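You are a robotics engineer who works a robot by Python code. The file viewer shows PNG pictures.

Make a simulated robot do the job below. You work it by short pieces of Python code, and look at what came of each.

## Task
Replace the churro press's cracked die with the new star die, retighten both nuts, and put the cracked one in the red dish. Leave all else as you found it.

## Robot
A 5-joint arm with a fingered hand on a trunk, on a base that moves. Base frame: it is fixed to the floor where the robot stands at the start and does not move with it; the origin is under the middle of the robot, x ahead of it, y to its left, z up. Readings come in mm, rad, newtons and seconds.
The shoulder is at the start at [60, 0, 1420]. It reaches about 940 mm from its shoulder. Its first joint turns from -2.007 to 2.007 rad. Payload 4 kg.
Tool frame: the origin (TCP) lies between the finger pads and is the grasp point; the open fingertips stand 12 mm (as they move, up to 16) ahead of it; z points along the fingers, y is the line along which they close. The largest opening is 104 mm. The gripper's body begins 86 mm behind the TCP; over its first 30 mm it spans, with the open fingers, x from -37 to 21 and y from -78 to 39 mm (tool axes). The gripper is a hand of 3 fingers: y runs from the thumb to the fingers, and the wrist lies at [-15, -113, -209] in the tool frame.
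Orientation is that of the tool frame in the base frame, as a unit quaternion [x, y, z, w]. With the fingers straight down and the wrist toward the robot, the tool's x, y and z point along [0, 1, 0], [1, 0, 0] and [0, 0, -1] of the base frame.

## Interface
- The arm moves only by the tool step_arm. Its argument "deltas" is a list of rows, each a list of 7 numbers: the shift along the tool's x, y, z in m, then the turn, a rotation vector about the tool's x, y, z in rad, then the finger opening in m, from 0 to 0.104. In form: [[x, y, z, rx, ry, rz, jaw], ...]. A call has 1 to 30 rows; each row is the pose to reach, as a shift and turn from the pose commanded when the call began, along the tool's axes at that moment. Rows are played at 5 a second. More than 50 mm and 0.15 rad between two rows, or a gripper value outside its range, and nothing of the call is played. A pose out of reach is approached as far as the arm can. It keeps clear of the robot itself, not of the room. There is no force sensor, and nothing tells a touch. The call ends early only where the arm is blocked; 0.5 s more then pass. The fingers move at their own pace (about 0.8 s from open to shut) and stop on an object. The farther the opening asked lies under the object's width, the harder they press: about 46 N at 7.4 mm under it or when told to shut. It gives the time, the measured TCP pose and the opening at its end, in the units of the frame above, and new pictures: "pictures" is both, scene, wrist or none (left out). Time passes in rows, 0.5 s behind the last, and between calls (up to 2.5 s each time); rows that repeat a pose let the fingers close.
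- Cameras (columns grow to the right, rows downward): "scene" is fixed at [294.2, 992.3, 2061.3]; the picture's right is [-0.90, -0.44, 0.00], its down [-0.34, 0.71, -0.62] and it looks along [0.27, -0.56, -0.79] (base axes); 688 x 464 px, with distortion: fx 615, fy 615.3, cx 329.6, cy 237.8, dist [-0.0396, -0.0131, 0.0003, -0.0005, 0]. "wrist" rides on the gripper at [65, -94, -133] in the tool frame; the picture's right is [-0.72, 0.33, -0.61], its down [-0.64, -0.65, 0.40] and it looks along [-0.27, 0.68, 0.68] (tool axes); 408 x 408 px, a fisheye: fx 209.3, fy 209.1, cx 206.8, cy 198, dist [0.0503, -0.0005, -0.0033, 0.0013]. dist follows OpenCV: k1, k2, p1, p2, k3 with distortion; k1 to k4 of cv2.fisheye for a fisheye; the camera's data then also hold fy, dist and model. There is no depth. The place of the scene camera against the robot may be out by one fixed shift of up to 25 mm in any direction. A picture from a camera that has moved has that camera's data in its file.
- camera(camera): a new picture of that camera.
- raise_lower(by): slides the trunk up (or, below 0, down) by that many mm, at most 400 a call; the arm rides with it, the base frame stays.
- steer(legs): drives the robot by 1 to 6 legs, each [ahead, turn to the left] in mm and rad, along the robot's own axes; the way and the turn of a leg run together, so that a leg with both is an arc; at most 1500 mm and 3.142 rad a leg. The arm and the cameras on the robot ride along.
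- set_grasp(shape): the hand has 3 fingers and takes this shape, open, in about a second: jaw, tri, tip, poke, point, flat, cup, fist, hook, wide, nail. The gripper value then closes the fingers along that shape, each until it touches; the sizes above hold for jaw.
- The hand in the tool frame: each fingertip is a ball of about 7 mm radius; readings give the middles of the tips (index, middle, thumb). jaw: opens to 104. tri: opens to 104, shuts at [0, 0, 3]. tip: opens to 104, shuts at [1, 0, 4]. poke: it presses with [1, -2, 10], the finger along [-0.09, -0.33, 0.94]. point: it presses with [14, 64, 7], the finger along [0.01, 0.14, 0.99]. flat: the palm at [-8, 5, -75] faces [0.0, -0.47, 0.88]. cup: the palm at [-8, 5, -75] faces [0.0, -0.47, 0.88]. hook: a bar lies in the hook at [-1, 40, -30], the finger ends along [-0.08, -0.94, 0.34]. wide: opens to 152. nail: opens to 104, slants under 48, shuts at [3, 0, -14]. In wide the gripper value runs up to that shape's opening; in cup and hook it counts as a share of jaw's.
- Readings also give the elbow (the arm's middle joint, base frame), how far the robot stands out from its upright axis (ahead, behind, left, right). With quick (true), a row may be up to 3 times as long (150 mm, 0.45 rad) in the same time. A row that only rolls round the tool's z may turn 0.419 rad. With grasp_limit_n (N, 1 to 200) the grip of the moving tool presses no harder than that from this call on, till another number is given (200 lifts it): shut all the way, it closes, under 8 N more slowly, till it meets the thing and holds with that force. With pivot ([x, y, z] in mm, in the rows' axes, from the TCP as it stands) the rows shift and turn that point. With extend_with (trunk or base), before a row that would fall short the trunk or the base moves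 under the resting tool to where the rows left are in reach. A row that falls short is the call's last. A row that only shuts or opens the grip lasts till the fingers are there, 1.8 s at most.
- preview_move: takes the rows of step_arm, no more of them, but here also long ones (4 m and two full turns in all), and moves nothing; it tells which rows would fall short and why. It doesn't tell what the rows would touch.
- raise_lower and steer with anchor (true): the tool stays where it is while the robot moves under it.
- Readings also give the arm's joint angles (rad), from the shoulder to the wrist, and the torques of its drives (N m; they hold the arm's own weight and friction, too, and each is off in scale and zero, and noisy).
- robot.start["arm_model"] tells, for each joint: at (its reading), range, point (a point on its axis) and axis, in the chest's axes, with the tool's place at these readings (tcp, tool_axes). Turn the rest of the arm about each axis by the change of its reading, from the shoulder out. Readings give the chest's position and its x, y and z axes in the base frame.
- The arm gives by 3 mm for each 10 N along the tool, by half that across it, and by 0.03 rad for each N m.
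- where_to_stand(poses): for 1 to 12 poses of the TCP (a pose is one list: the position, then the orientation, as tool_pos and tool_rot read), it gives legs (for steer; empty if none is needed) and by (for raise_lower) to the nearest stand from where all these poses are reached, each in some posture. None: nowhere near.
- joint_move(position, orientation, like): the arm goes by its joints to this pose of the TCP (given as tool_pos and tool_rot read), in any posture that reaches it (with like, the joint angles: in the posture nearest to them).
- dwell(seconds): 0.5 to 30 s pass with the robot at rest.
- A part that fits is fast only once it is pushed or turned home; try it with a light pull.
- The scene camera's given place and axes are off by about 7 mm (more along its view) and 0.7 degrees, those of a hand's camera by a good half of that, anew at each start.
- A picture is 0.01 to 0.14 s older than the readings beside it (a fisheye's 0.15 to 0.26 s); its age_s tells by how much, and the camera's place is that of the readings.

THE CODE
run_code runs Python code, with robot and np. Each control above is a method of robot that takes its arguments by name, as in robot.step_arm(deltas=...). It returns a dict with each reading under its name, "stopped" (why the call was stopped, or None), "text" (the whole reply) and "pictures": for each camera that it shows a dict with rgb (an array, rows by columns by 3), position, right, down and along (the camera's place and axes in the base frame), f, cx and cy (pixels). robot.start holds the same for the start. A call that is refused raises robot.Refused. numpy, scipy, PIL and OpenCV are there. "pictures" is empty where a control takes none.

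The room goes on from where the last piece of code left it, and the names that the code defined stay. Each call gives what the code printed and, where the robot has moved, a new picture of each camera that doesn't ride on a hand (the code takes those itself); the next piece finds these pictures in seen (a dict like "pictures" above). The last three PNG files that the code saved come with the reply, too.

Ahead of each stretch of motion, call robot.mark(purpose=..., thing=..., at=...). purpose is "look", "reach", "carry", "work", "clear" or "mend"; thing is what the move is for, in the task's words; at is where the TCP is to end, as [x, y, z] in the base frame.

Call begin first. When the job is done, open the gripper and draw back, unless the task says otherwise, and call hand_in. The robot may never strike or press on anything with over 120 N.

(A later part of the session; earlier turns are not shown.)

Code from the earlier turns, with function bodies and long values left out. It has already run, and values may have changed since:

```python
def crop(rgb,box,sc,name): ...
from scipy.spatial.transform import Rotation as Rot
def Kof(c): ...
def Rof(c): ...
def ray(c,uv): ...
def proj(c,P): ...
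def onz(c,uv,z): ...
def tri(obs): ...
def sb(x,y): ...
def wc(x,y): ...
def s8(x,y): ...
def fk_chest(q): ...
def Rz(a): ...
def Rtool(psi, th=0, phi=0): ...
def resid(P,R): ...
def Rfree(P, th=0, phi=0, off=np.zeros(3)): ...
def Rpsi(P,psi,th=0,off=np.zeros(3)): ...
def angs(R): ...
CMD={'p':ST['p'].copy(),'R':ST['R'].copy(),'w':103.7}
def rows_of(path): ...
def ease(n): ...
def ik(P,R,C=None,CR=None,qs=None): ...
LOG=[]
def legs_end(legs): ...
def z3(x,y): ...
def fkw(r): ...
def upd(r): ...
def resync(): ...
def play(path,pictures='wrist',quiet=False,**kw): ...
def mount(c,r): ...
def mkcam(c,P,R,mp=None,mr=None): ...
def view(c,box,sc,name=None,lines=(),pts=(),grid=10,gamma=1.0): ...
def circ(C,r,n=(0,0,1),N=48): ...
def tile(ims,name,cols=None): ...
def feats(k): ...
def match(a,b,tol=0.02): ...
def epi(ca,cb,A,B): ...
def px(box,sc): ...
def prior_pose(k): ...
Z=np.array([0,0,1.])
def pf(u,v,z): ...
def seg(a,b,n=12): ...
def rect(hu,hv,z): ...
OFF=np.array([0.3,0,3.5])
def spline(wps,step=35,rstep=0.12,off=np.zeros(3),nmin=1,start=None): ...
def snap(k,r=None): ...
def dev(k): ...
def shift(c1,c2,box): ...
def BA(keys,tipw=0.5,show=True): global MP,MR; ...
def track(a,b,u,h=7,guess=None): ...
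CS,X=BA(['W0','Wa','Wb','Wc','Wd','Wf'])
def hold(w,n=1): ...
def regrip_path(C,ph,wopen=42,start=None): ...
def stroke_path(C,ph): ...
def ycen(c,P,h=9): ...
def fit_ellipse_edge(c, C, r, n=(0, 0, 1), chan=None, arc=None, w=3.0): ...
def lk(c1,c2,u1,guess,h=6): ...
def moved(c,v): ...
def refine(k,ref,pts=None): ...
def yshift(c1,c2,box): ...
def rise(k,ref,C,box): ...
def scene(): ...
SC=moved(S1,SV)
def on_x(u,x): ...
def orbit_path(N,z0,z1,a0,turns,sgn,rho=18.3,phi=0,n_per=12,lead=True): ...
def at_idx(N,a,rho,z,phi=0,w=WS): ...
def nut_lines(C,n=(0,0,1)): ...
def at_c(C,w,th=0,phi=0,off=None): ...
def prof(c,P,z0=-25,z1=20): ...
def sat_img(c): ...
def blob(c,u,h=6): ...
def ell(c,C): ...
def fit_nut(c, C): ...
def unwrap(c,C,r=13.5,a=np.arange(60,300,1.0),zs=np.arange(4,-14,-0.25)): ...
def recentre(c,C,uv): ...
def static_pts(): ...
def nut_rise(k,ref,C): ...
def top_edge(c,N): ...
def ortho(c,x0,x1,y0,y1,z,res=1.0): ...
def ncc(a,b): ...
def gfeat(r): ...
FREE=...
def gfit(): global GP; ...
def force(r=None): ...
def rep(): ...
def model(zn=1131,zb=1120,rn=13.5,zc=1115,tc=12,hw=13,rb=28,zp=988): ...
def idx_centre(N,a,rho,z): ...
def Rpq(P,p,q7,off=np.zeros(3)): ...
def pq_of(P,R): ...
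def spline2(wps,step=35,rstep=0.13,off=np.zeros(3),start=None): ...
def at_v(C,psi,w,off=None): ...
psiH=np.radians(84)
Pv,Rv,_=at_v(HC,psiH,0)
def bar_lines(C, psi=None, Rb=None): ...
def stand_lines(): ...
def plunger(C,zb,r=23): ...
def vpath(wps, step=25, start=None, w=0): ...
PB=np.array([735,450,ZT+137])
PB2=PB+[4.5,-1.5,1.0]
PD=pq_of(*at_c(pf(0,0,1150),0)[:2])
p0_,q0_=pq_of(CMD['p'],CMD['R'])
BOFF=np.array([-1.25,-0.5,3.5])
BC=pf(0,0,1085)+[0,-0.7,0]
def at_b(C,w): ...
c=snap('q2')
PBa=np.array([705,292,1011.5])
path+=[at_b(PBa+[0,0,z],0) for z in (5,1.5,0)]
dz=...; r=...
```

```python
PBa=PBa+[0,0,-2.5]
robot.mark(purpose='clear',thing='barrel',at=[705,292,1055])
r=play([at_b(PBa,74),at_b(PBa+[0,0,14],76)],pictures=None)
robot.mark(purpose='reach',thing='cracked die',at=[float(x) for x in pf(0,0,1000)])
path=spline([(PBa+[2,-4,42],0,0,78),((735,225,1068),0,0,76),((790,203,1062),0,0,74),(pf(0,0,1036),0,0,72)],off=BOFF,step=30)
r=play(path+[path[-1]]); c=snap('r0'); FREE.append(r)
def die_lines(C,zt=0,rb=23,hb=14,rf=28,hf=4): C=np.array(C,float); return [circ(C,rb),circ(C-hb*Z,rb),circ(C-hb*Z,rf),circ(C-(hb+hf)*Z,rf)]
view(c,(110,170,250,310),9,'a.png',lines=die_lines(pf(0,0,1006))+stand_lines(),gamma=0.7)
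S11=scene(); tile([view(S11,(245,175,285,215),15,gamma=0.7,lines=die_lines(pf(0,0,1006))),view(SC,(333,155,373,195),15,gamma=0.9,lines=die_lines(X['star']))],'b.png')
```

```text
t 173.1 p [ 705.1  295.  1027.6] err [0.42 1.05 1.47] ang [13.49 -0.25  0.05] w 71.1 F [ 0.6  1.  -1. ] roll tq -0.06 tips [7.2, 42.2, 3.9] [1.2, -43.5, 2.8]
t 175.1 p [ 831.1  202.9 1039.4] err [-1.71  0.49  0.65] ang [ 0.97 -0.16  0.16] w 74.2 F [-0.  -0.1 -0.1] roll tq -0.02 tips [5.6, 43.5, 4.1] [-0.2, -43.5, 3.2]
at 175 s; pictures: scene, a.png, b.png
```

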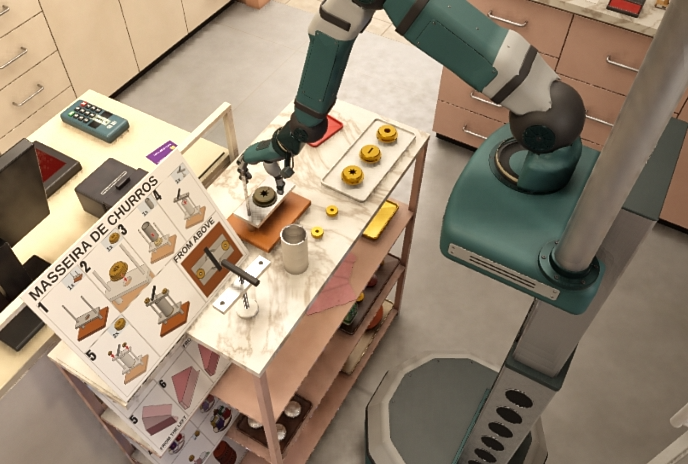

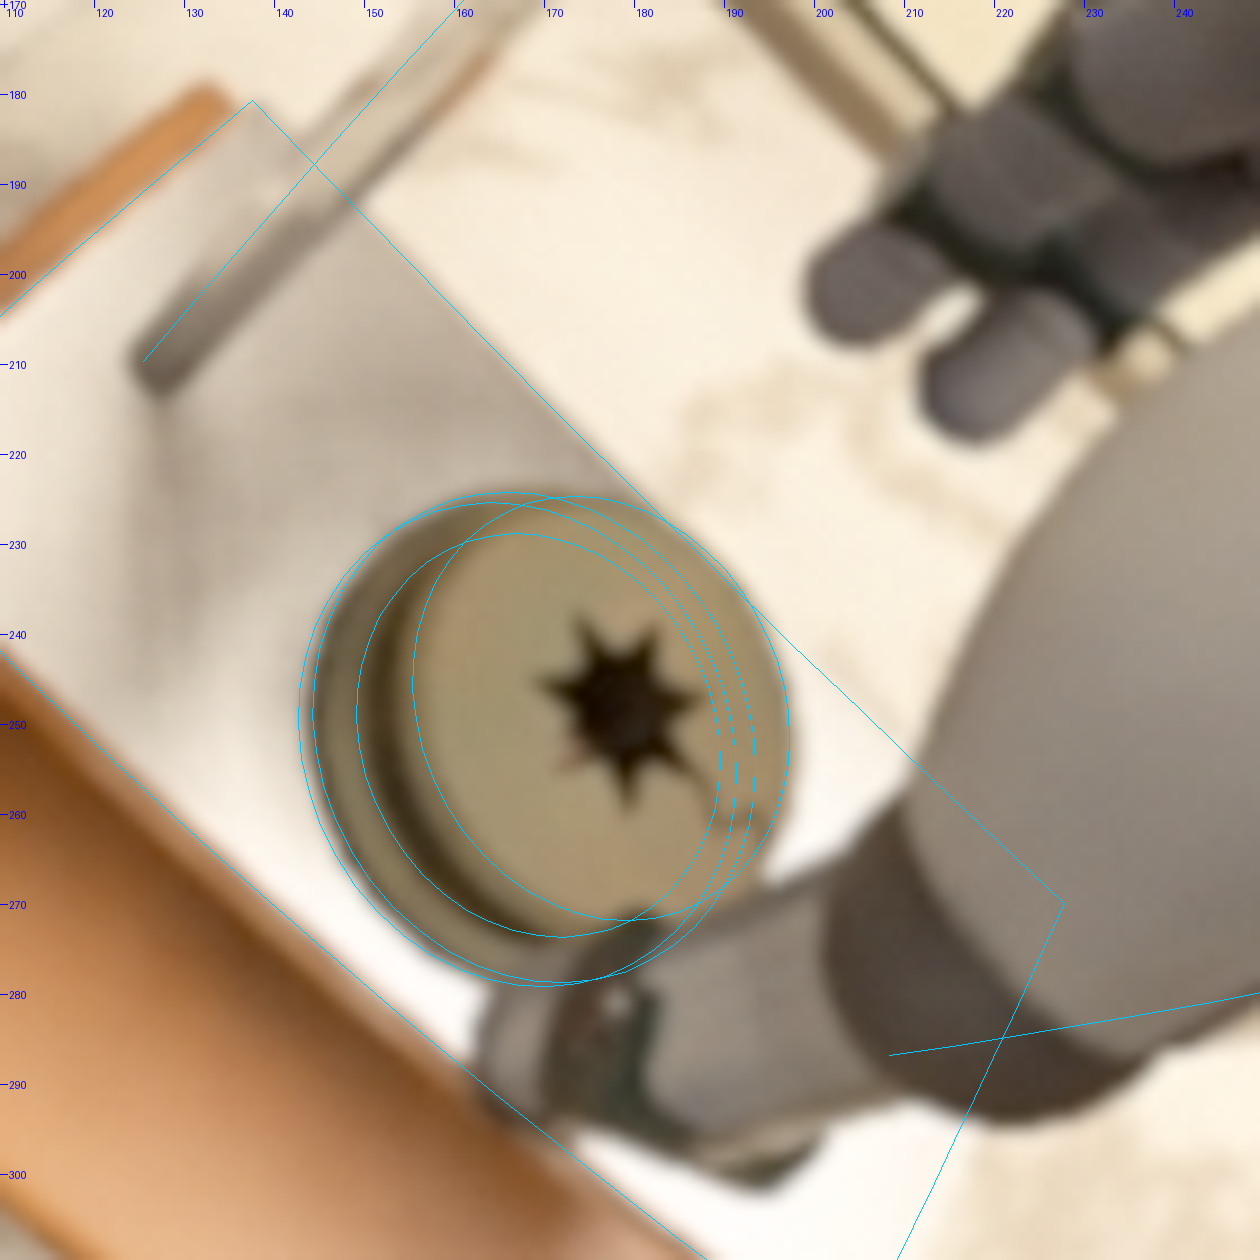

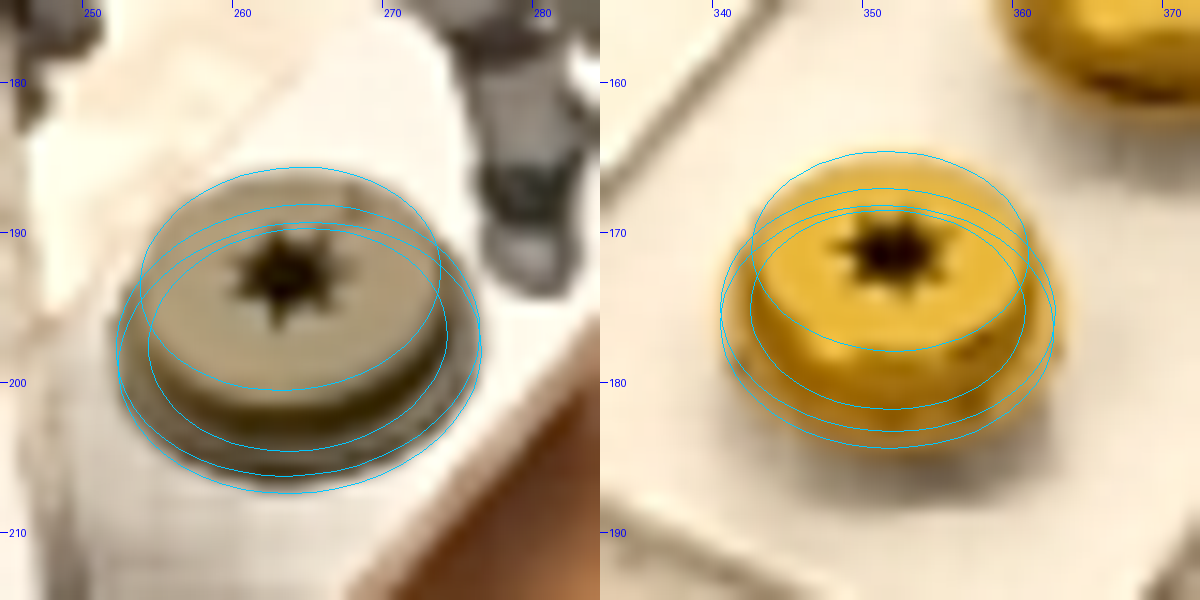

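```python
DC=pf(0,0,999.0)+[0.3,-0.8,0]
path=spline([(DC,0,0,66)],off=BOFF,step=13)+[at_b(DC,0)]
r=play(path,grasp_limit_n=16); snap('r1'); print(r['fingertips'])
robot.mark(purpose='carry',thing='cracked die',at=[878,-138,948])
r=play([at_b(DC+[0,0,z],0) for z in (3,9,17,25,30,30)]); c=snap('r2')
tile([view(CS[k],(130,180,250,300),5,gamma=0.7,lines=die_lines(pf(0,0,1004.5+dz),hb=12)+stand_lines()) for k,dz in (('r1',0),('r2',30))],'a.png')
S12=scene(); view(S12,(240,160,290,215),16,'b.png',gamma=0.9)
print(onz(SC,[sb(377,185),sb(518,83),sb(665,183),sb(525,285),sb(521,183)],926))
```

```text
t 177.4 p [ 831.4  203.5 1005.4] err [-1.65  1.04  2.48] ang [ 1.05 -0.33  0.16] w 48.3 F [0.4 0.1 1.7] roll tq -0.05 tips [5.6, 30.1, 3.5] [-0.4, -31.1, 2.2]
[[5.6, 30.1, 3.5], [-10.6, 30.5, 2.7], [-0.4, -31.1, 2.2]]
t 178.9 p [ 833.7  204.6 1033.8] err [0.54 1.61 1.21] ang [ 1.13 -0.16 -0.  ] w 40.3 F [ 0.6  0.2 -3.1] roll tq 0.02 tips [6.3, 27.7, 4.5] [-0.2, -29.3, 2.6]
[[ 943.89  -94.78  926.  ]
 [ 913.4  -203.88  926.  ]
 [ 804.01 -164.93  926.  ]
 [ 836.38  -60.38  926.  ]
 [ 874.32 -130.52  926.  ]]
at 179 s; pictures: scene, a.png, b.png
```

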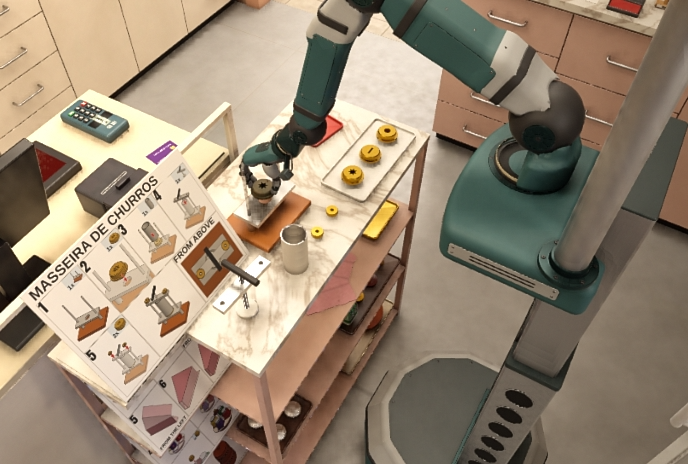

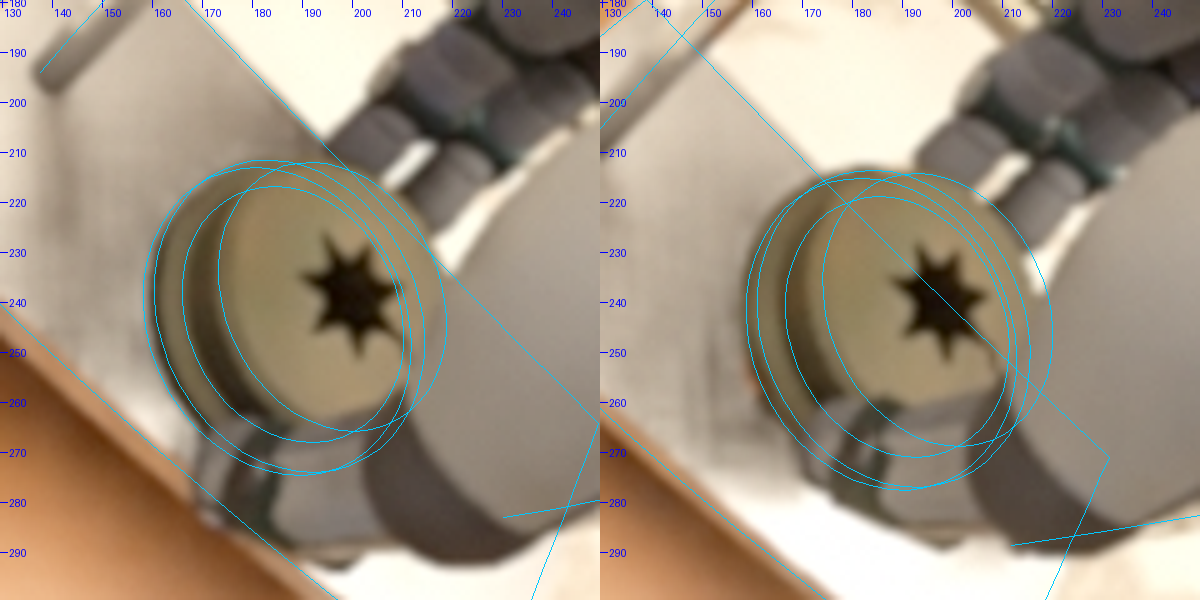

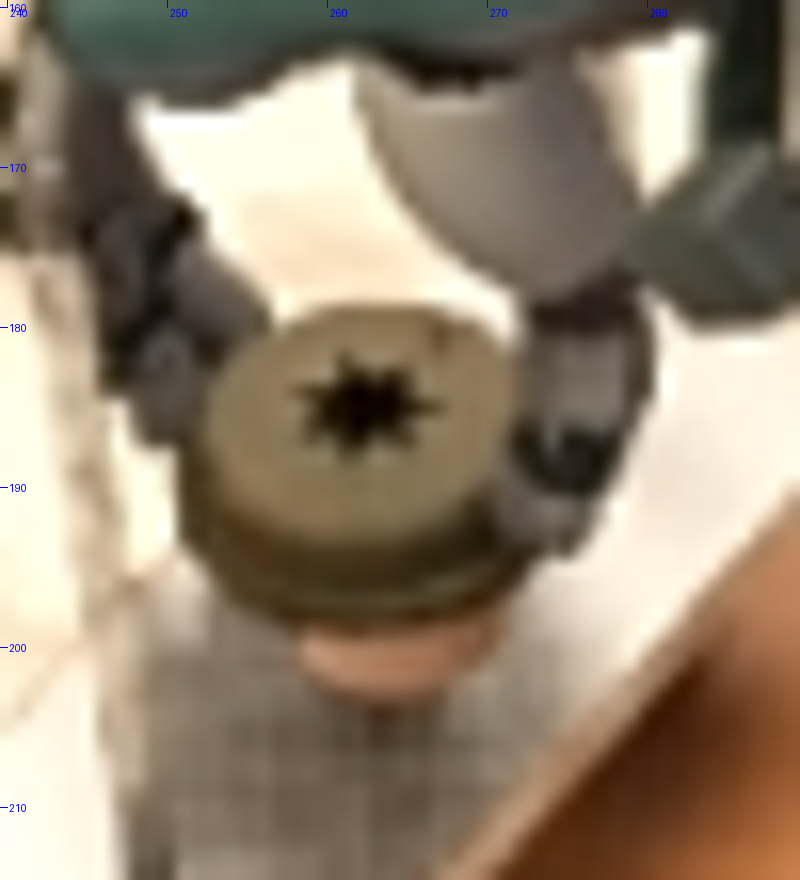

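```python
PDi=np.array([875,-131,945.0])
path=spline([(DC+[-35,0,34],0,0,0),((757,185,1035),0,0,0),((752,105,1035),0,0,0),((795,-10,1025),0,0,0),((868,-120,990),0,0,0),(PDi+[0,0,12],0,0,0)],off=BOFF,step=32)
r=play(path+[at_b(PDi+[0,0,z],0) for z in (6,2)]); c=snap('r3')
view(c,(100,150,290,340),6,'a.png',gamma=0.8)
```

```text
t 182.6 p [ 874.9 -130.6  951.5] err [-1.01  0.11  0.95] ang [-29.49   0.2    0.12] w 40.1 F [-1.4  2.1  3.8] roll tq -0.06 tips [6.3, 27.7, 4.5] [-0.2, -29.3, 2.6]
at 183 s; pictures: scene, a.png
```

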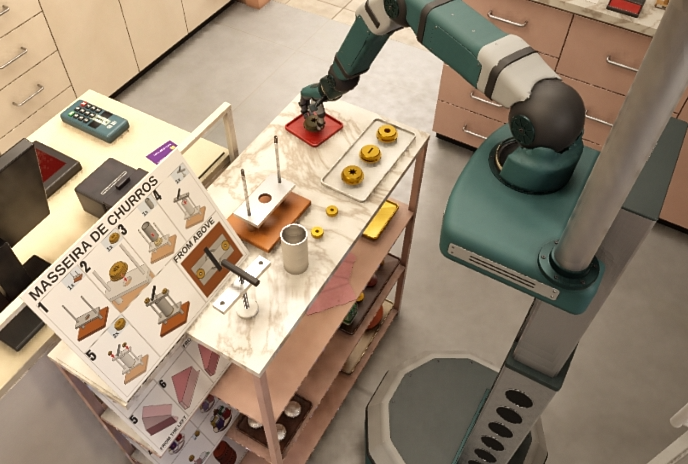

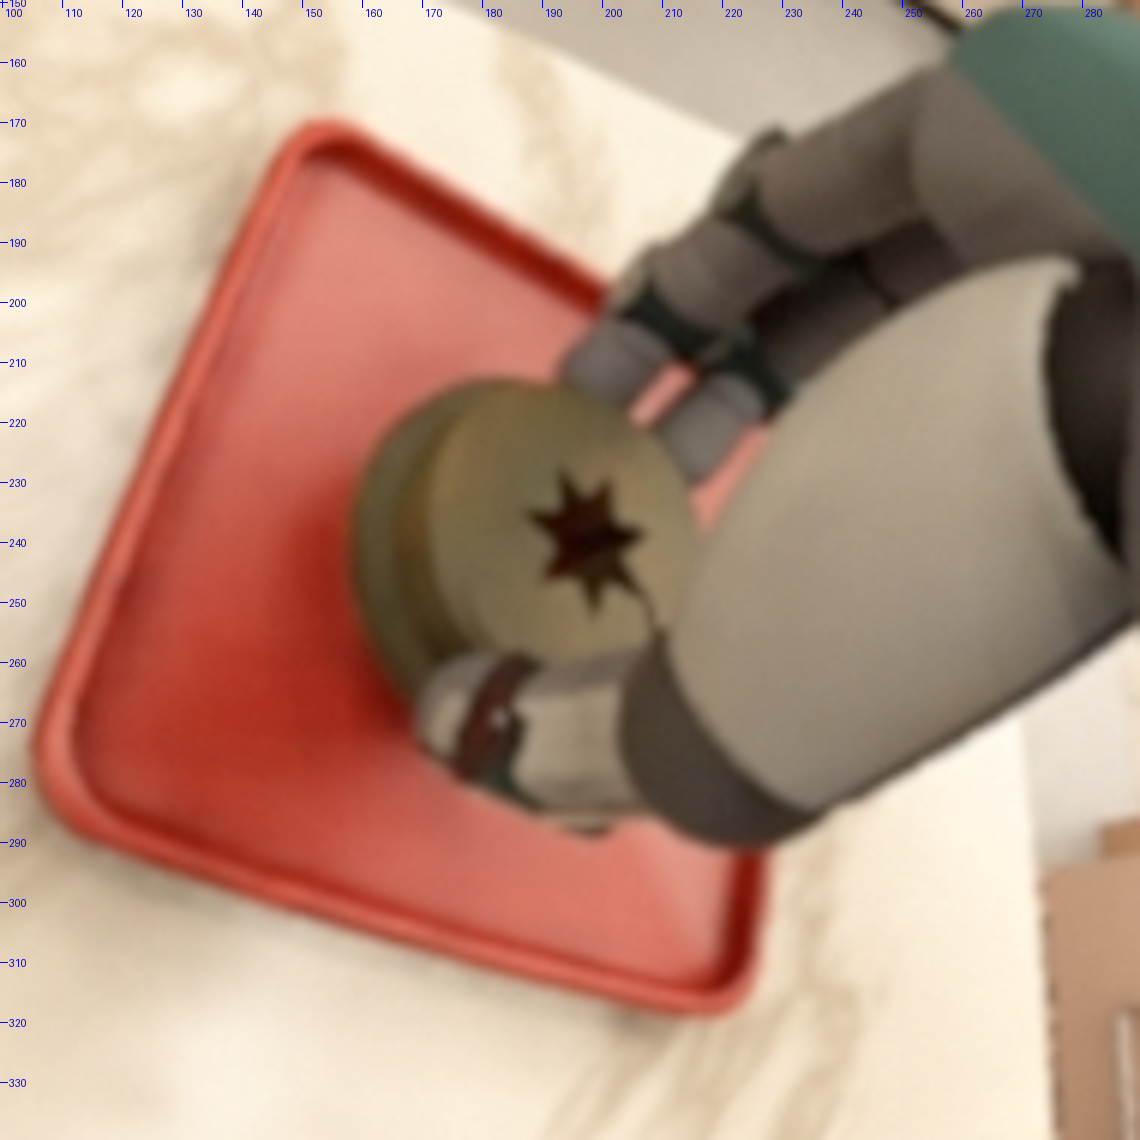

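```python
F0=force(); r=play([at_b(PDi+[0,0,z],0) for z in (-0.5,-2.2)],pictures=None); F1=force()
if F1[2]-F0[2]<1.0: r=play([at_b(PDi+[0,0,-4],0)],pictures=None)
robot.mark(purpose='clear',thing='cracked die',at=[875,-131,975])
Cc=CMD['p']+CMD['R']@BOFF
r=play([at_b(Cc,64),at_b(Cc+[0,0,12],66)],pictures=None)
SD=np.array([701.4,-0.3,944.5])
robot.mark(purpose='reach',thing='new star die',at=[float(x) for x in SD])
path=spline([(Cc+[-8,5,38],0,0,68),((770,-55,1005),0,0,68),(SD+[0,0,36],0,0,68)],off=BOFF,step=30)
r=play(path+[path[-1]]); c=snap('s0'); FREE.append(r)
view(c,(120,170,260,310),9,'a.png',lines=die_lines(X['star'],hb=12),gamma=0.9)
view(scene(),(275,95,420,215),8,'b.png')
```

```text
t 183.1 p [ 875.3 -130.8  951. ] err [-0.09 -0.38  4.85] ang [-29.43  -0.06   0.1 ] w 40.5 F [-2.1  3.  10.4] roll tq -0.07 tips [6.3, 27.7, 4.5] [0.5, -30.1, 3.4]
t 185.1 p [ 874.1 -128.8  957.1] err [-2.    1.35 -1.22] ang [-29.49   0.2    0.12] w 67.2 F [-0.9  1.3  1.6] roll tq -0.02 tips [6.3, 40.0, 3.7] [-0.2, -41.7, 3.6]
t 187.2 p [700.4   1.4 985.7] err [-2.13  1.19  1.24] ang [-25.99   0.01   0.41] w 68.4 F [-0.6  0.9  1.8] roll tq -0.02 tips [6.4, 40.4, 3.7] [0.4, -42.0, 3.7]
at 187 s; pictures: scene, a.png, b.png
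```

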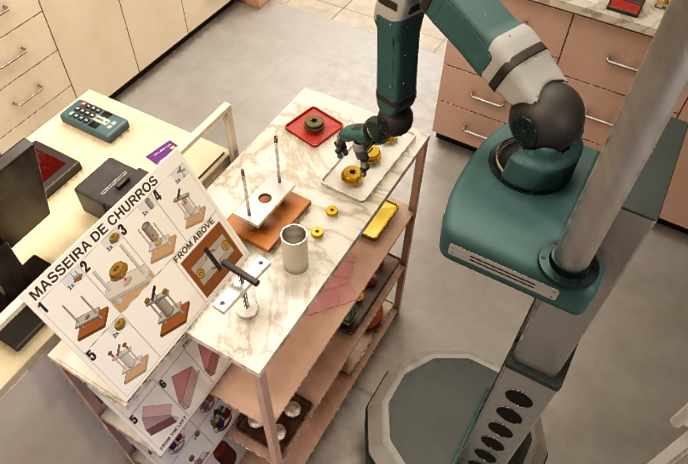

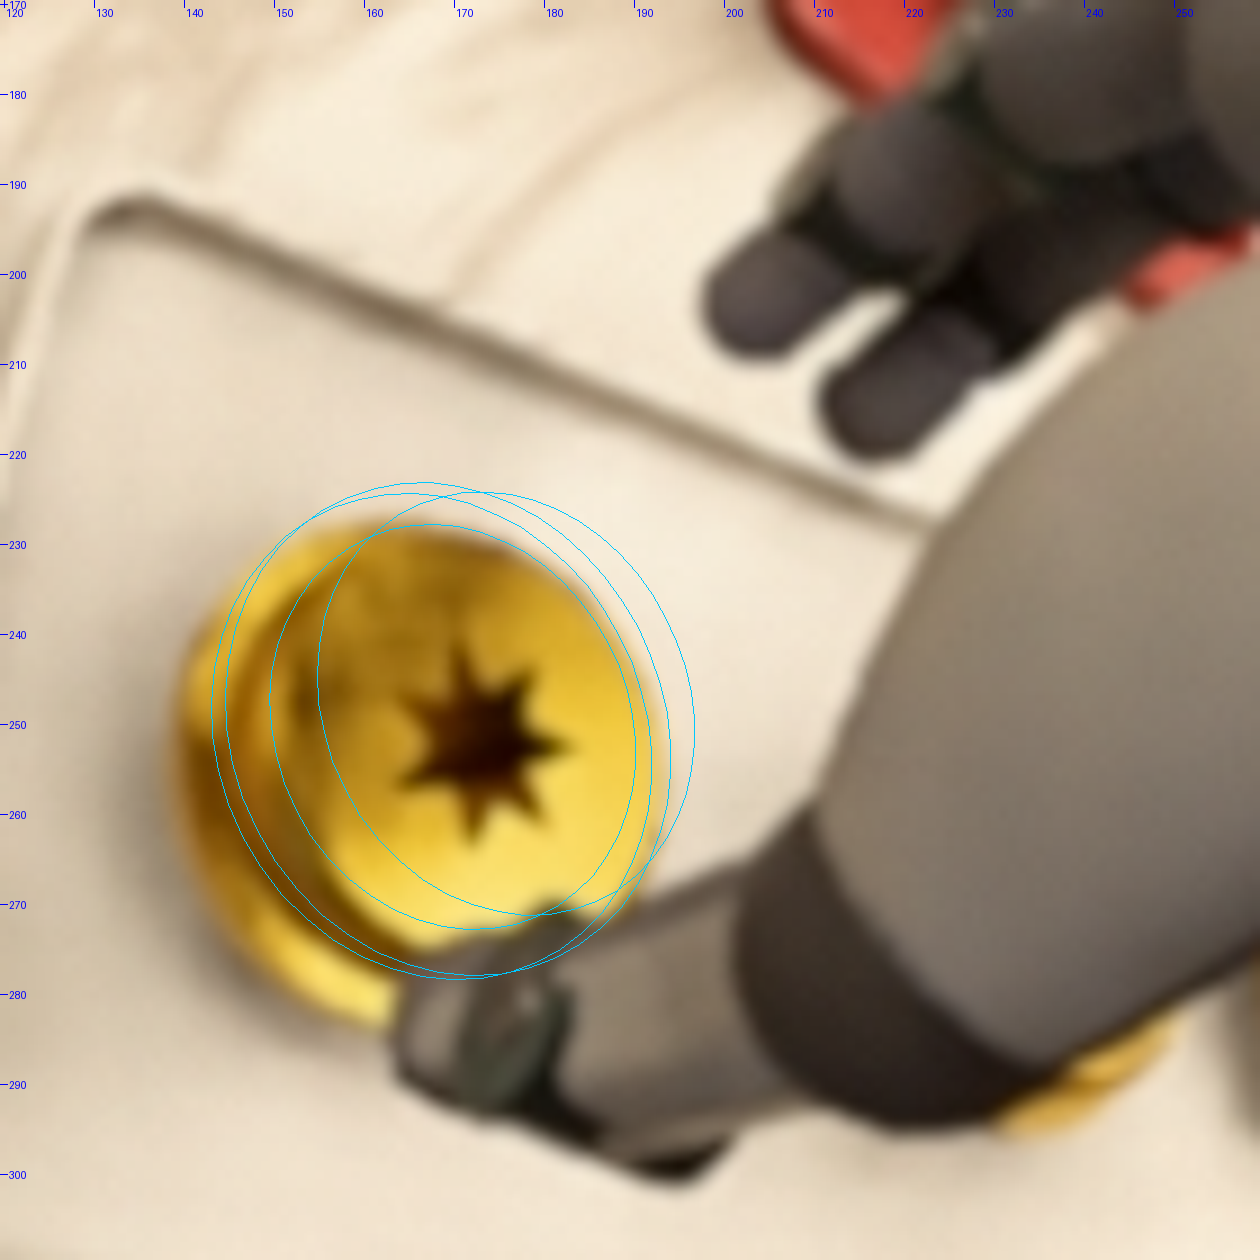

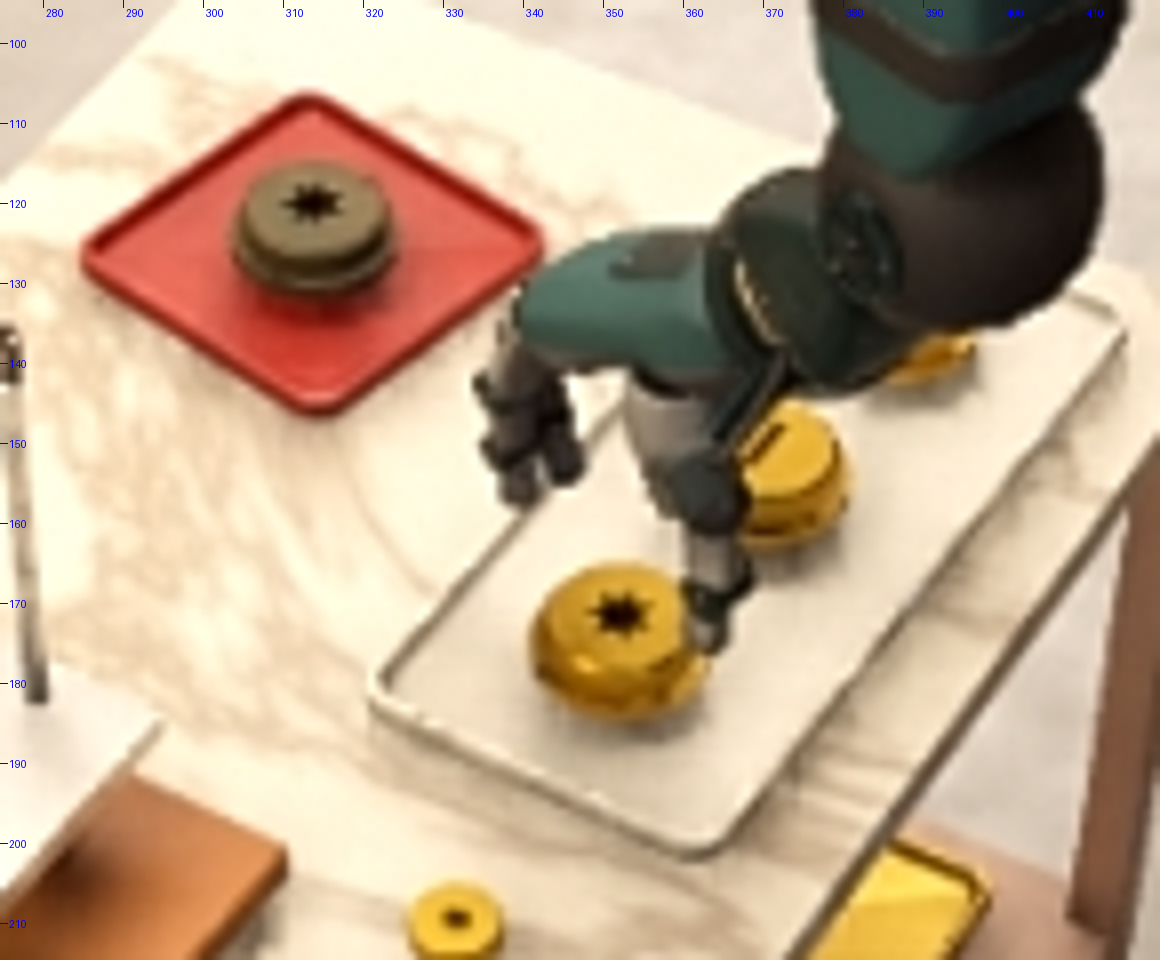

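```python
def dark_cen(c,u,h=12):
    x0,y0=int(round(u[0]))-h,int(round(u[1]))-h; a=c['rgb'][y0:y0+2*h+1,x0:x0+2*h+1,0].astype(float); bg=np.percentile(a,70); m=np.clip((0.72*bg-a)/(0.3*bg),0,1); yy,xx=np.mgrid[:2*h+1,:2*h+1]
    m*=np.hypot(xx-h,yy-h)<=h; return np.array([x0+(m*xx).sum()/m.sum(),y0+(m*yy).sum()/m.sum()])
obs=[(CS['s0'],dark_cen(CS['s0'],(172.7,251.7))),(CS['m1'],dark_cen(CS['m1'],(293,277),8)),(CS['q3'],dark_cen(CS['q3'],(291.5,381),6)),(CS['Wd'],dark_cen(CS['Wd'],z3(503,1088),6)),(CS['Wb'],dark_cen(CS['Wb'],z3(471,979),5)),(SC,dark_cen(SC,(352,171.3),5))]
print([o[1] for o in obs]); print(tri(obs)); print(tri(obs[:2]),tri([obs[0],obs[5]]),tri([obs[0],obs[3]]))
for z in (946,948,950,952,954): print(z,onz(*obs[0],z),onz(*obs[1],z),onz(*obs[5],z))
u=dark_cen(CS['r0'],(178,248.3)); print('old die',tri([(CS['r0'],u),(S11,dark_cen(S11,(263.5,193),5))]),onz(CS['r0'],u,1004.5))
```

```text
[array([172.62, 251.68]), array([294.97, 276.49]), array([291.33, 381.23]), array([167.32, 362.42]), array([156.77, 326.23]), array([352.02, 171.43])]
(array([699.88,   1.57, 951.54]), [4.694205306543107, 1.7830208530067806, 0.4087444307940363, 1.6045991141495555, 1.6771943887265954, 0.31927605952340726])
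(array([695.75,   8.76, 957.55]), [1.9008674206053997, 1.90086742060507]) (array([694.42,  10.8 , 961.9 ]), [1.8040726180337887, 1.804072618033682]) (array([699.95,  -4.04, 939.51]), [2.242666412320349, 2.2426664123203373])
946 [697.39   2.   946.  ] [705.81 -10.57 946.  ] [702.29  -3.34 946.  ]
948 [696.79   3.09 948.  ] [704.4   -7.17 948.  ] [701.54  -1.55 948.  ]
950 [696.19   4.17 950.  ] [702.99  -3.78 950.  ] [700.78   0.24 950.  ]
952 [695.58   5.25 952.  ] [701.58  -0.38 952.  ] [700.02   2.03 952.  ]
954 [694.98   6.33 954.  ] [700.18   3.01 954.  ] [699.27   3.82 954.  ]
old die (array([ 834.43,  199.3 , 1003.26]), [0.05587814058531591, 0.055878140584952524]) [ 833.67  199.77 1004.5 ]
at 187 s; pictures: none, as the robot has not moved
```

```python
def meas(r):
    P1=np.array(r['tool_pos']); R1=Rot.from_quat(r['tool_rot']).as_matrix(); P2,R2=fkw(r); return (P1+P2)/2,Rot.from_matrix([R1,R2]).mean().as_matrix()
for cm,r in LOG[2:]:
    F=force(r); P,R=meas(r)
    if np.linalg.norm(F)<3: print(r['clock'],cm['p'].round(0),P-cm['p'],np.degrees(Rot.from_matrix(R@cm['R'].T).as_rotvec()),F.round(1))
```

```text
12.5 [ 815.  146. 1180.] [ 1.6  -0.45  0.24] [ 0.21  0.1  -0.11] [ 0.5  0.3 -0.6]
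15.2 [ 824.  141. 1147.] [0.05 0.17 0.85] [ 0.25 -0.07 -0.1 ] [ 0.2 -0.2 -0.2]
18.2 [ 824.  140. 1128.] [-1.18 -0.67  1.06] [ 0.21  0.19 -0.09] [ 0.3 -0.4 -0.5]
27.3 [ 824.  140. 1129.] [-0.02 -0.99  1.26] [ 0.22 -0.08 -0.23] [-0.1 -2.7  1.1]
40.3 [ 826.  143. 1131.] [ 1.01 -0.31  0.35] [ 0.1  -0.1  -0.13] [-1.  -0.8  1.9]
45.9 [ 824.  140. 1130.] [ 0.3  -0.65  0.81] [-0.02 -0.05  0.07] [-0.8  0.  -0.2]
50.4 [ 805.  144. 1132.] [-0.67 -0.23 -0.08] [ 0.2  -0.1  -0.17] [-1.1  0.9  1.2]
54.3 [ 798.  145. 1133.] [-0.72 -0.56  1.88] [ 0.35 -0.05 -0.34] [ 1.3 -0.4  1.6]
57.2 [ 826.  142. 1130.] [-0.9  -0.31  0.77] [ 0.32 -0.05 -0.26] [1.2 0.4 0. ]
62.2 [ 824.  140. 1129.] [-1.83  0.04  0.35] [ 0.27 -0.06 -0.2 ] [-1.  -1.2  0.4]
68.9 [ 795.  145. 1130.] [-0.52  0.34  0.21] [ 0.32 -0.01 -0.4 ] [ 0.5 -1.3  0.6]
83.0 [ 795.  145. 1136.] [ 0.21 -1.17  0.54] [ 0.3  -0.21 -0.42] [ 1.2 -0.7  2.1]
86.7 [ 826.  142. 1138.] [-0.69 -0.7   1.22] [ 0.23 -0.16 -0.34] [ 0.5 -0.5 -0.2]
89.9 [700. 120. 936.] [-1.41  0.84  0.83] [ 0.15 -0.15 -0.06] [-0.4  0.8  1.3]
90.4 [700. 120. 934.] [-1.32  1.04  0.78] [ 0.14 -0.18 -0.03] [-1.1 -0.2  1.3]
90.9 [700. 120. 932.] [-1.06  1.    0.79] [ 0.15 -0.12 -0.03] [ 1.1  0.4 -2.5]
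93.0 [700. 120. 954.] [-1.06  0.24  0.68] [ 0.14 -0.18 -0.03] [-0.9  0.5  2.8]
95.9 [ 838.  260. 1149.] [0.42 0.22 1.97] [ 0.21 -0.17 -0.11] [-1.   1.3  0.7]
107.4 [ 838.  260. 1129.] [-0.71  0.77  1.6 ] [ 0.21 -0.14 -0.19] [-0.1  2.7 -0.2]
115.6 [ 808.  257. 1131.] [ 0.82 -0.18  1.63] [ 0.27 -0.19 -0.19] [2.3 0.4 1.6]
126.4 [ 808.  257. 1133.] [ 0.2  -0.46  0.49] [ 0.13  0.02 -0.14] [ 0.6 -0.9  2.1]
129.3 [ 808.  257. 1134.] [ 0.07 -1.    1.38] [ 0.15 -0.21 -0.15] [ 1.7 -1.5  1.7]
137.4 [699. 196. 931.] [1.82 1.03 2.34] [ 0.07 -0.05  0.11] [ 0.8  1.6 -1.5]
139.3 [700. 195. 931.] [-0.77 -0.09  2.08] [ 0.2  -0.18 -0.19] [ 1.   0.  -0.7]
141.7 [700. 195. 984.] [-2.09  0.7   0.8 ] [ 0.2  -0.02 -0.1 ] [-0.8  0.8  2. ]
146.6 [ 833.  222. 1179.] [0.27 1.34 0.35] [0.   0.08 0.03] [0.  0.6 0.6]
149.2 [ 832.  202. 1153.] [-0.85  0.33  1.52] [-0.01  0.07 -0.14] [-1.2  1.9 -1.2]
160.2 [ 740.  469. 1083.] [0.24 0.17 1.48] [-0.   -0.01 -0.12] [-0.5  0.4  0.5]
164.5 [ 833.  201. 1153.] [-0.86  0.03  1.11] [ 0.27 -0.12 -0.25] [ 0.6  1.6 -0.7]
167.0 [ 833.  202. 1088.] [-0.38  1.45  1.05] [ 0.33 -0.04 -0.35] [ 2.   0.4 -1.2]
172.3 [ 705.  293. 1011.] [-0.15 -0.15  3.31] [ 0.16 -0.17 -0.11] [-2.2  1.4  1.1]
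173.1 [ 705.  293. 1026.] [0.42 1.05 1.52] [ 0.16 -0.2  -0.11] [ 0.6  1.  -1. ]
175.1 [ 833.  203. 1040.] [-1.71  0.49  0.69] [ 0.13 -0.18  0.03] [-0.  -0.1 -0.1]
177.4 [ 833.  202. 1002.] [-1.64  1.04  2.52] [ 0.12 -0.26  0.12] [0.4 0.1 1.7]
185.1 [ 876. -130.  958.] [-2.    1.35 -1.22] [ 0.17  0.13 -0.08] [-0.9  1.3  1.6]
187.2 [702.   1. 984.] [-2.13  1.19  1.24] [ 0.33 -0.14 -0.34] [-0.6  0.9  1.8]
at 187 s; pictures: none, as the robot has not moved
```

```python
SD=np.array([701.0,0.8,946.2])
path=spline([(SD,0,0,66)],off=BOFF,step=13)+[at_b(SD,0)]
r=play(path,grasp_limit_n=16); snap('s1'); print(r['fingertips'])
robot.mark(purpose='carry',thing='new star die',at=[float(x) for x in DC])
path=[at_b(SD+[0,0,z],0) for z in (5,16)]
path+=spline([(SD+[3,8,42],0,0,0),((722,95,1030),0,0,0),((750,180,1040),0,0,0),((795,202,1038),0,0,0),(DC+[0,0,28],0,0,0)],off=BOFF,step=28,start=(SD+[0,0,16],0,0,0))
r=play(path+[path[-1]]*2); snap('s2')
tile([view(CS[k],(130,180,250,300),5,gamma=0.8,lines=die_lines(pf(0,0,1004.5+dz),hb=12)+stand_lines()+[circ(pf(0,0,988),16)]) for k,dz in (('r2',30),('s2',28))],'a.png')
S13=scene(); tile([view(x,(240,160,290,215),13,gamma=0.9,lines=[circ(pf(0,0,988),16)]) for x in (S12,S13)],'b.png')
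```

```text
t 189.5 p [701.3   2.9 951.8] err [-0.49  0.97  1.75] ang [-25.89   0.01   0.41] w 43.7 F [2.1 0.8 1.9] roll tq -0.04 tips [5.4, 28.2, 3.9] [-0.2, -29.5, 3.0]
[[5.4, 28.2, 3.9], [-10.9, 29.5, 3.9], [-0.2, -29.5, 3.0]]
t 192.7 p [ 831.7  201.2 1031.9] err [-1.71 -0.89  1.73] ang [ 0.81 -0.08  0.08] w 40.9 F [-0.7 -0.1 -3.2] roll tq 0.03 tips [7.1, 25.3, 3.8] [1.6, -30.2, 2.8]
at 193 s; pictures: scene, a.png, b.png
```

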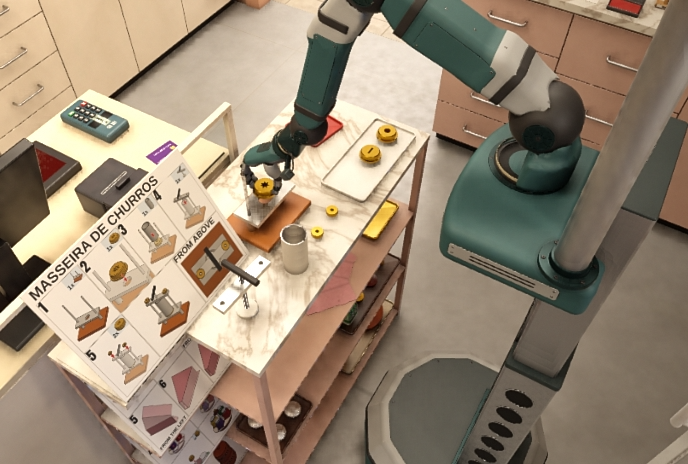

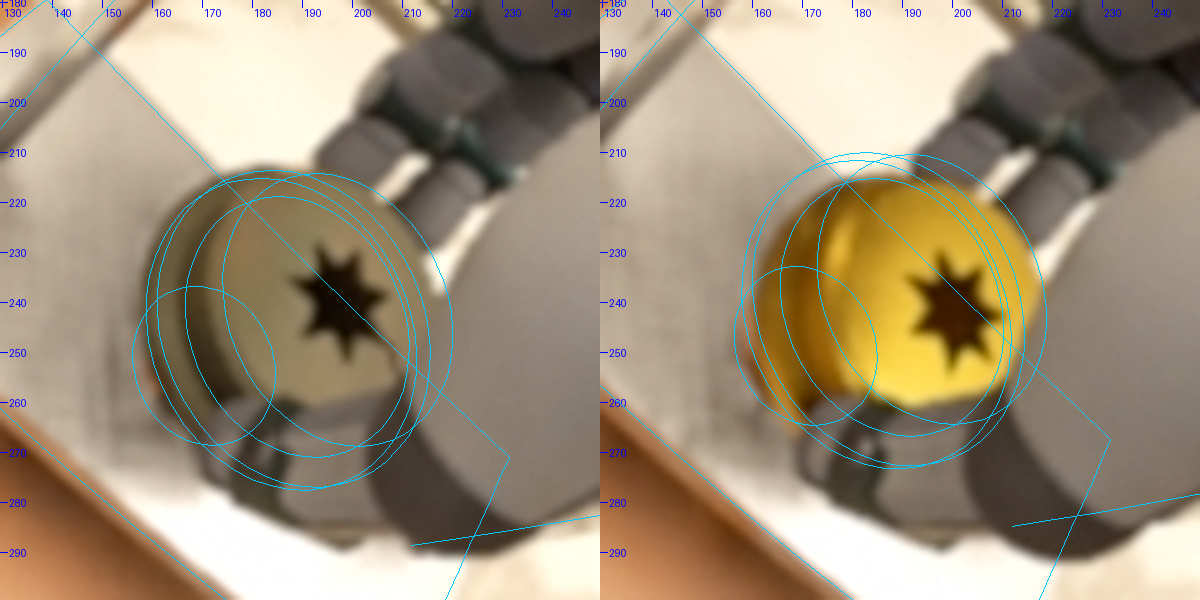

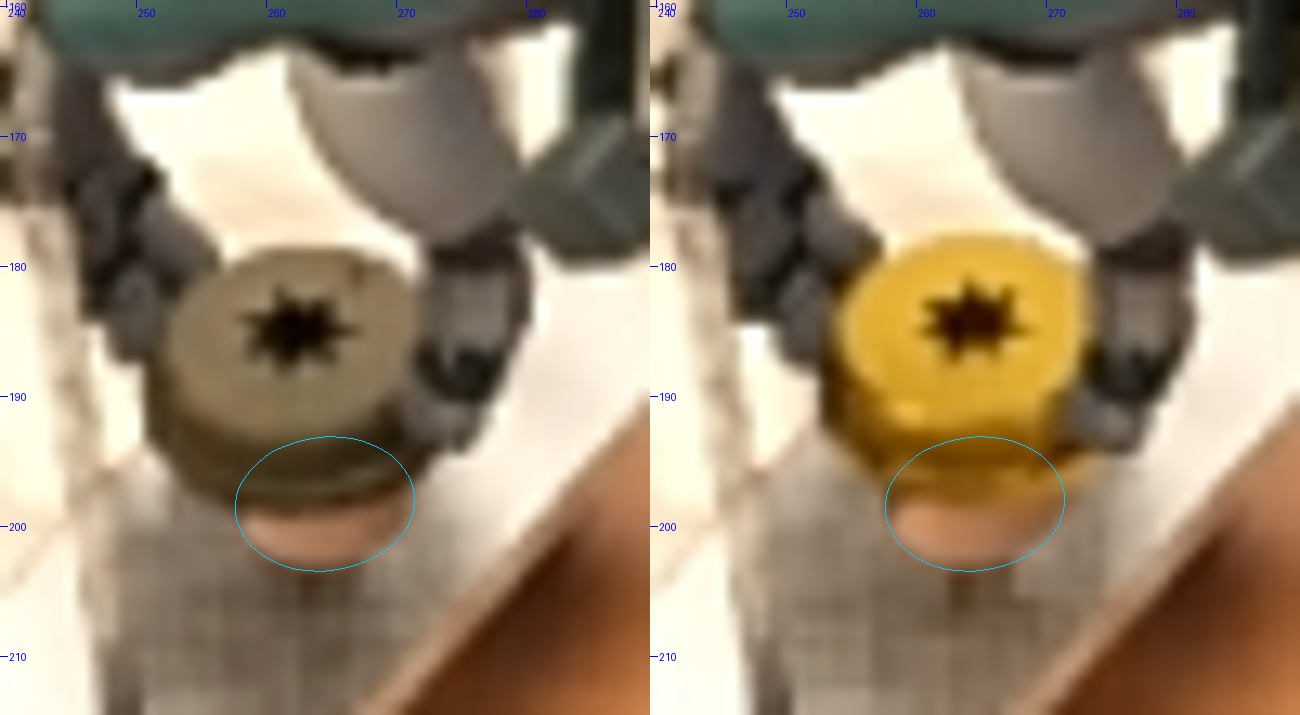

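```python
for k,Sx,u,v in (('r0',S11,(178,248.3),(263.5,193)),('r2',S12,(197.5,239.7),(262.3,185)),('s2',S13,(200.5,242),(264.2,184.3))):
    a=dark_cen(CS[k],u,13); b=dark_cen(Sx,v,5); print(k,a,b,tri([(CS[k],a),(Sx,b)]),'hand',prior_pose(k)[0])
# pose of the wrist pictures against the plate's far left corner and left rod foot
tile([view(CS[k],(105,165,175,235),9,gamma=0.9,lines=stand_lines()+[circ(pf(60,0,988),3)]) for k in ('r0','s2')],'a.png')
print(refine('s2','r0'))
a=dark_cen(CS['s2'],(200.5,242),13); print(tri([(CS['s2'],a),(S13,dark_cen(S13,(264.2,184.3),5))]))
```

```text
r0 [178.67 248.32] [263.8  192.89] (array([ 834.43,  199.29, 1003.25]), [0.05588156385675686, 0.05588156385703102]) hand [ 831.3   203.59 1040.72]
r2 [197.6  239.87] [262.35 185.05] (array([ 833.8 ,  202.1 , 1032.71]), [0.060920331636336034, 0.060920331636142265]) hand [ 834.14  203.92 1033.41]
s2 [200.56 241.56] [264.26 184.29] (array([ 832.6 ,  195.96, 1029.83]), [0.08709092263779811, 0.08709092263757869]) hand [ 831.25  201.66 1032.13]
(array([ 0.89,  2.57, -1.31, -3.  ,  0.42, -0.64]), np.float64(0.4737584625936506), 7)
(array([ 831.79,  197.09, 1031.2 ]), [0.16351665231140883, 0.16351665231139859])
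at 193 s; pictures: a.png
```

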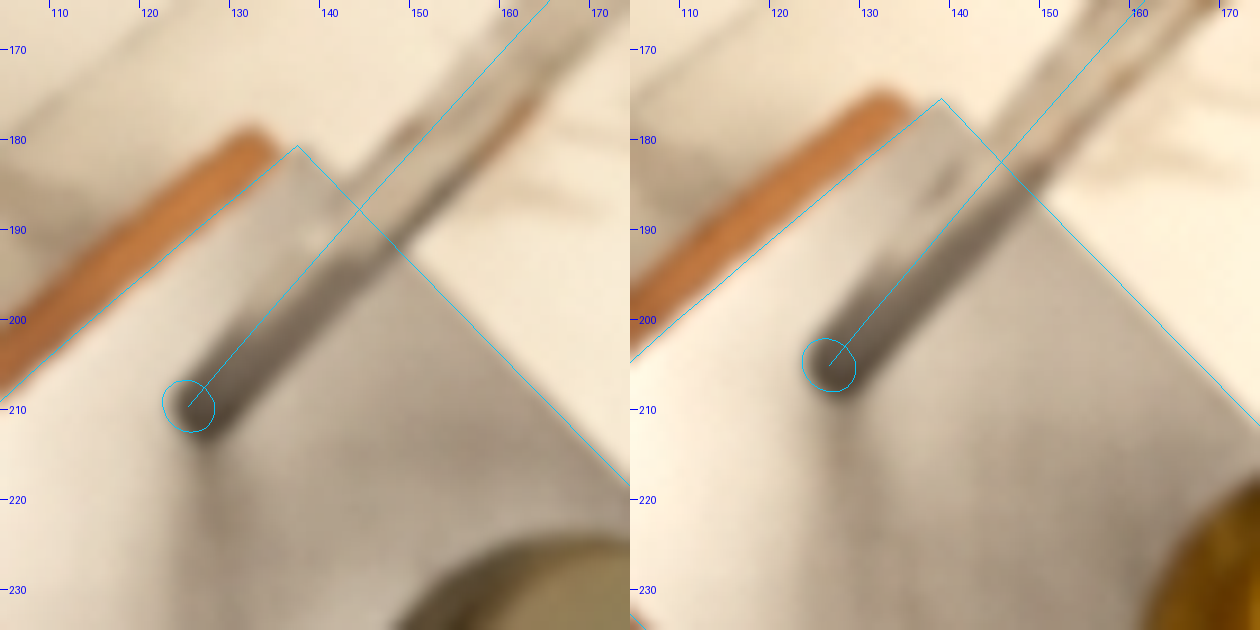

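```python
DC2=DC+[0.6,3.5,0]
r=play([at_b(DC2+[0,0,z],0) for z in (23,18,14,11,8.5)]); snap('s3')
if force()[2]<0.5:
    r=play([at_b(DC2+[0,0,z],0) for z in (5,2,0,-1)]); snap('s4')
    S14=scene(); c=CS['s4']; a=dark_cen(c,(200.5,242),13); b=dark_cen(S14,(263.5,193),5); print(tri([(c,a),(S14,b)]),b)
    tile([view(x,(245,175,285,215),15,gamma=0.9,lines=die_lines(pf(0,0,1004.5),hb=12)) for x in (S11,S14)],'b.png')
```

```text
t 194.0 p [ 833.6  206.3 1013.6] err [-0.13  0.59  2.19] ang [ 1.13 -0.    0.16] w 40.8 F [-1.8  0.3 -0.3] roll tq 0.03 tips [7.1, 25.3, 3.8] [1.6, -30.2, 2.8]
t 194.9 p [ 834.1  206.3 1006.6] err [0.41 0.59 5.01] ang [ 1.3  -0.57  0.07] w 41.0 F [-3.1  1.4 10.4] roll tq -0.08 tips [6.9, 24.7, 3.9] [0.3, -30.5, 2.7]
(array([ 833.04,  201.98, 1007.58]), [0.29342359680501195, 0.293423596805218]) [263.66 192.74]
at 195 s; pictures: scene, b.png
```

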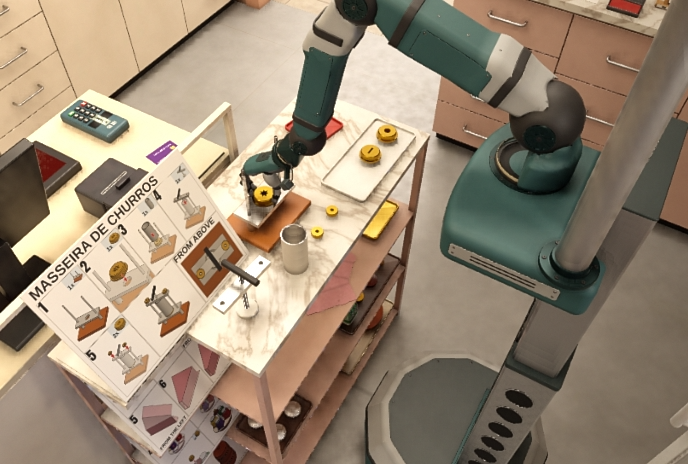

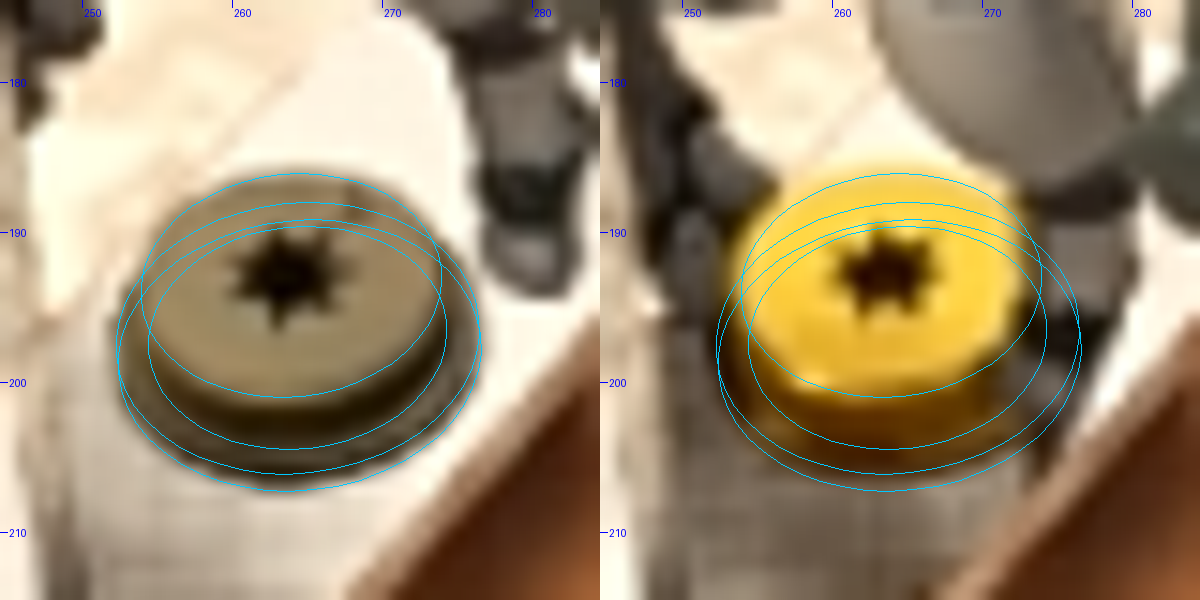

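```python
robot.mark(purpose='clear',thing='new star die',at=[float(x) for x in pf(0,0,1040)])
path=[at_b(DC2+[0,0,1.5],0),at_b(DC2+[0,0,1.5],66)]+spline([(pf(0,0,1036),0,0,72)],off=BOFF,step=14,start=(DC2+[0,0,1.5],0,0,66))
r=play(path+[path[-1]]); c=snap('s5'); S15=scene(); print(refine('s5','r0')); c=CS['s5']
a=dark_cen(c,(178,248.3),13); b=dark_cen(S15,(263.5,193),5); print(a,b,tri([(c,a),(S15,b)]))
tile([view(CS[k],(135,210,215,290),8,gamma=0.9,lines=die_lines(pf(0,0,1004.5)+[1,-1.5,0],hb=12)) for k in ('r0','s5')],'a.png')
tile([view(x,(245,175,285,215),15,gamma=0.9) for x in (S11,S15)],'b.png')
```

```text
t 197.6 p [ 831.   202.  1040.7] err [-1.9  -0.72  1.27] ang [ 0.81 -0.08  0.08] w 72.0 F [-1.4  0.   2. ] roll tq 0.08 tips [6.2, 43.0, 3.8] [-0.3, -43.5, 3.2]
(array([-1.79, -0.93, -0.01,  0.16, -0.97, -0.23]), np.float64(0.10502196580569034), 7)
[177.63 246.22] [263.69 192.66] (array([ 834.61,  199.39, 1004.08]), [0.028038414079083338, 0.028038414079219958])
at 198 s; pictures: scene, a.png, b.png
```

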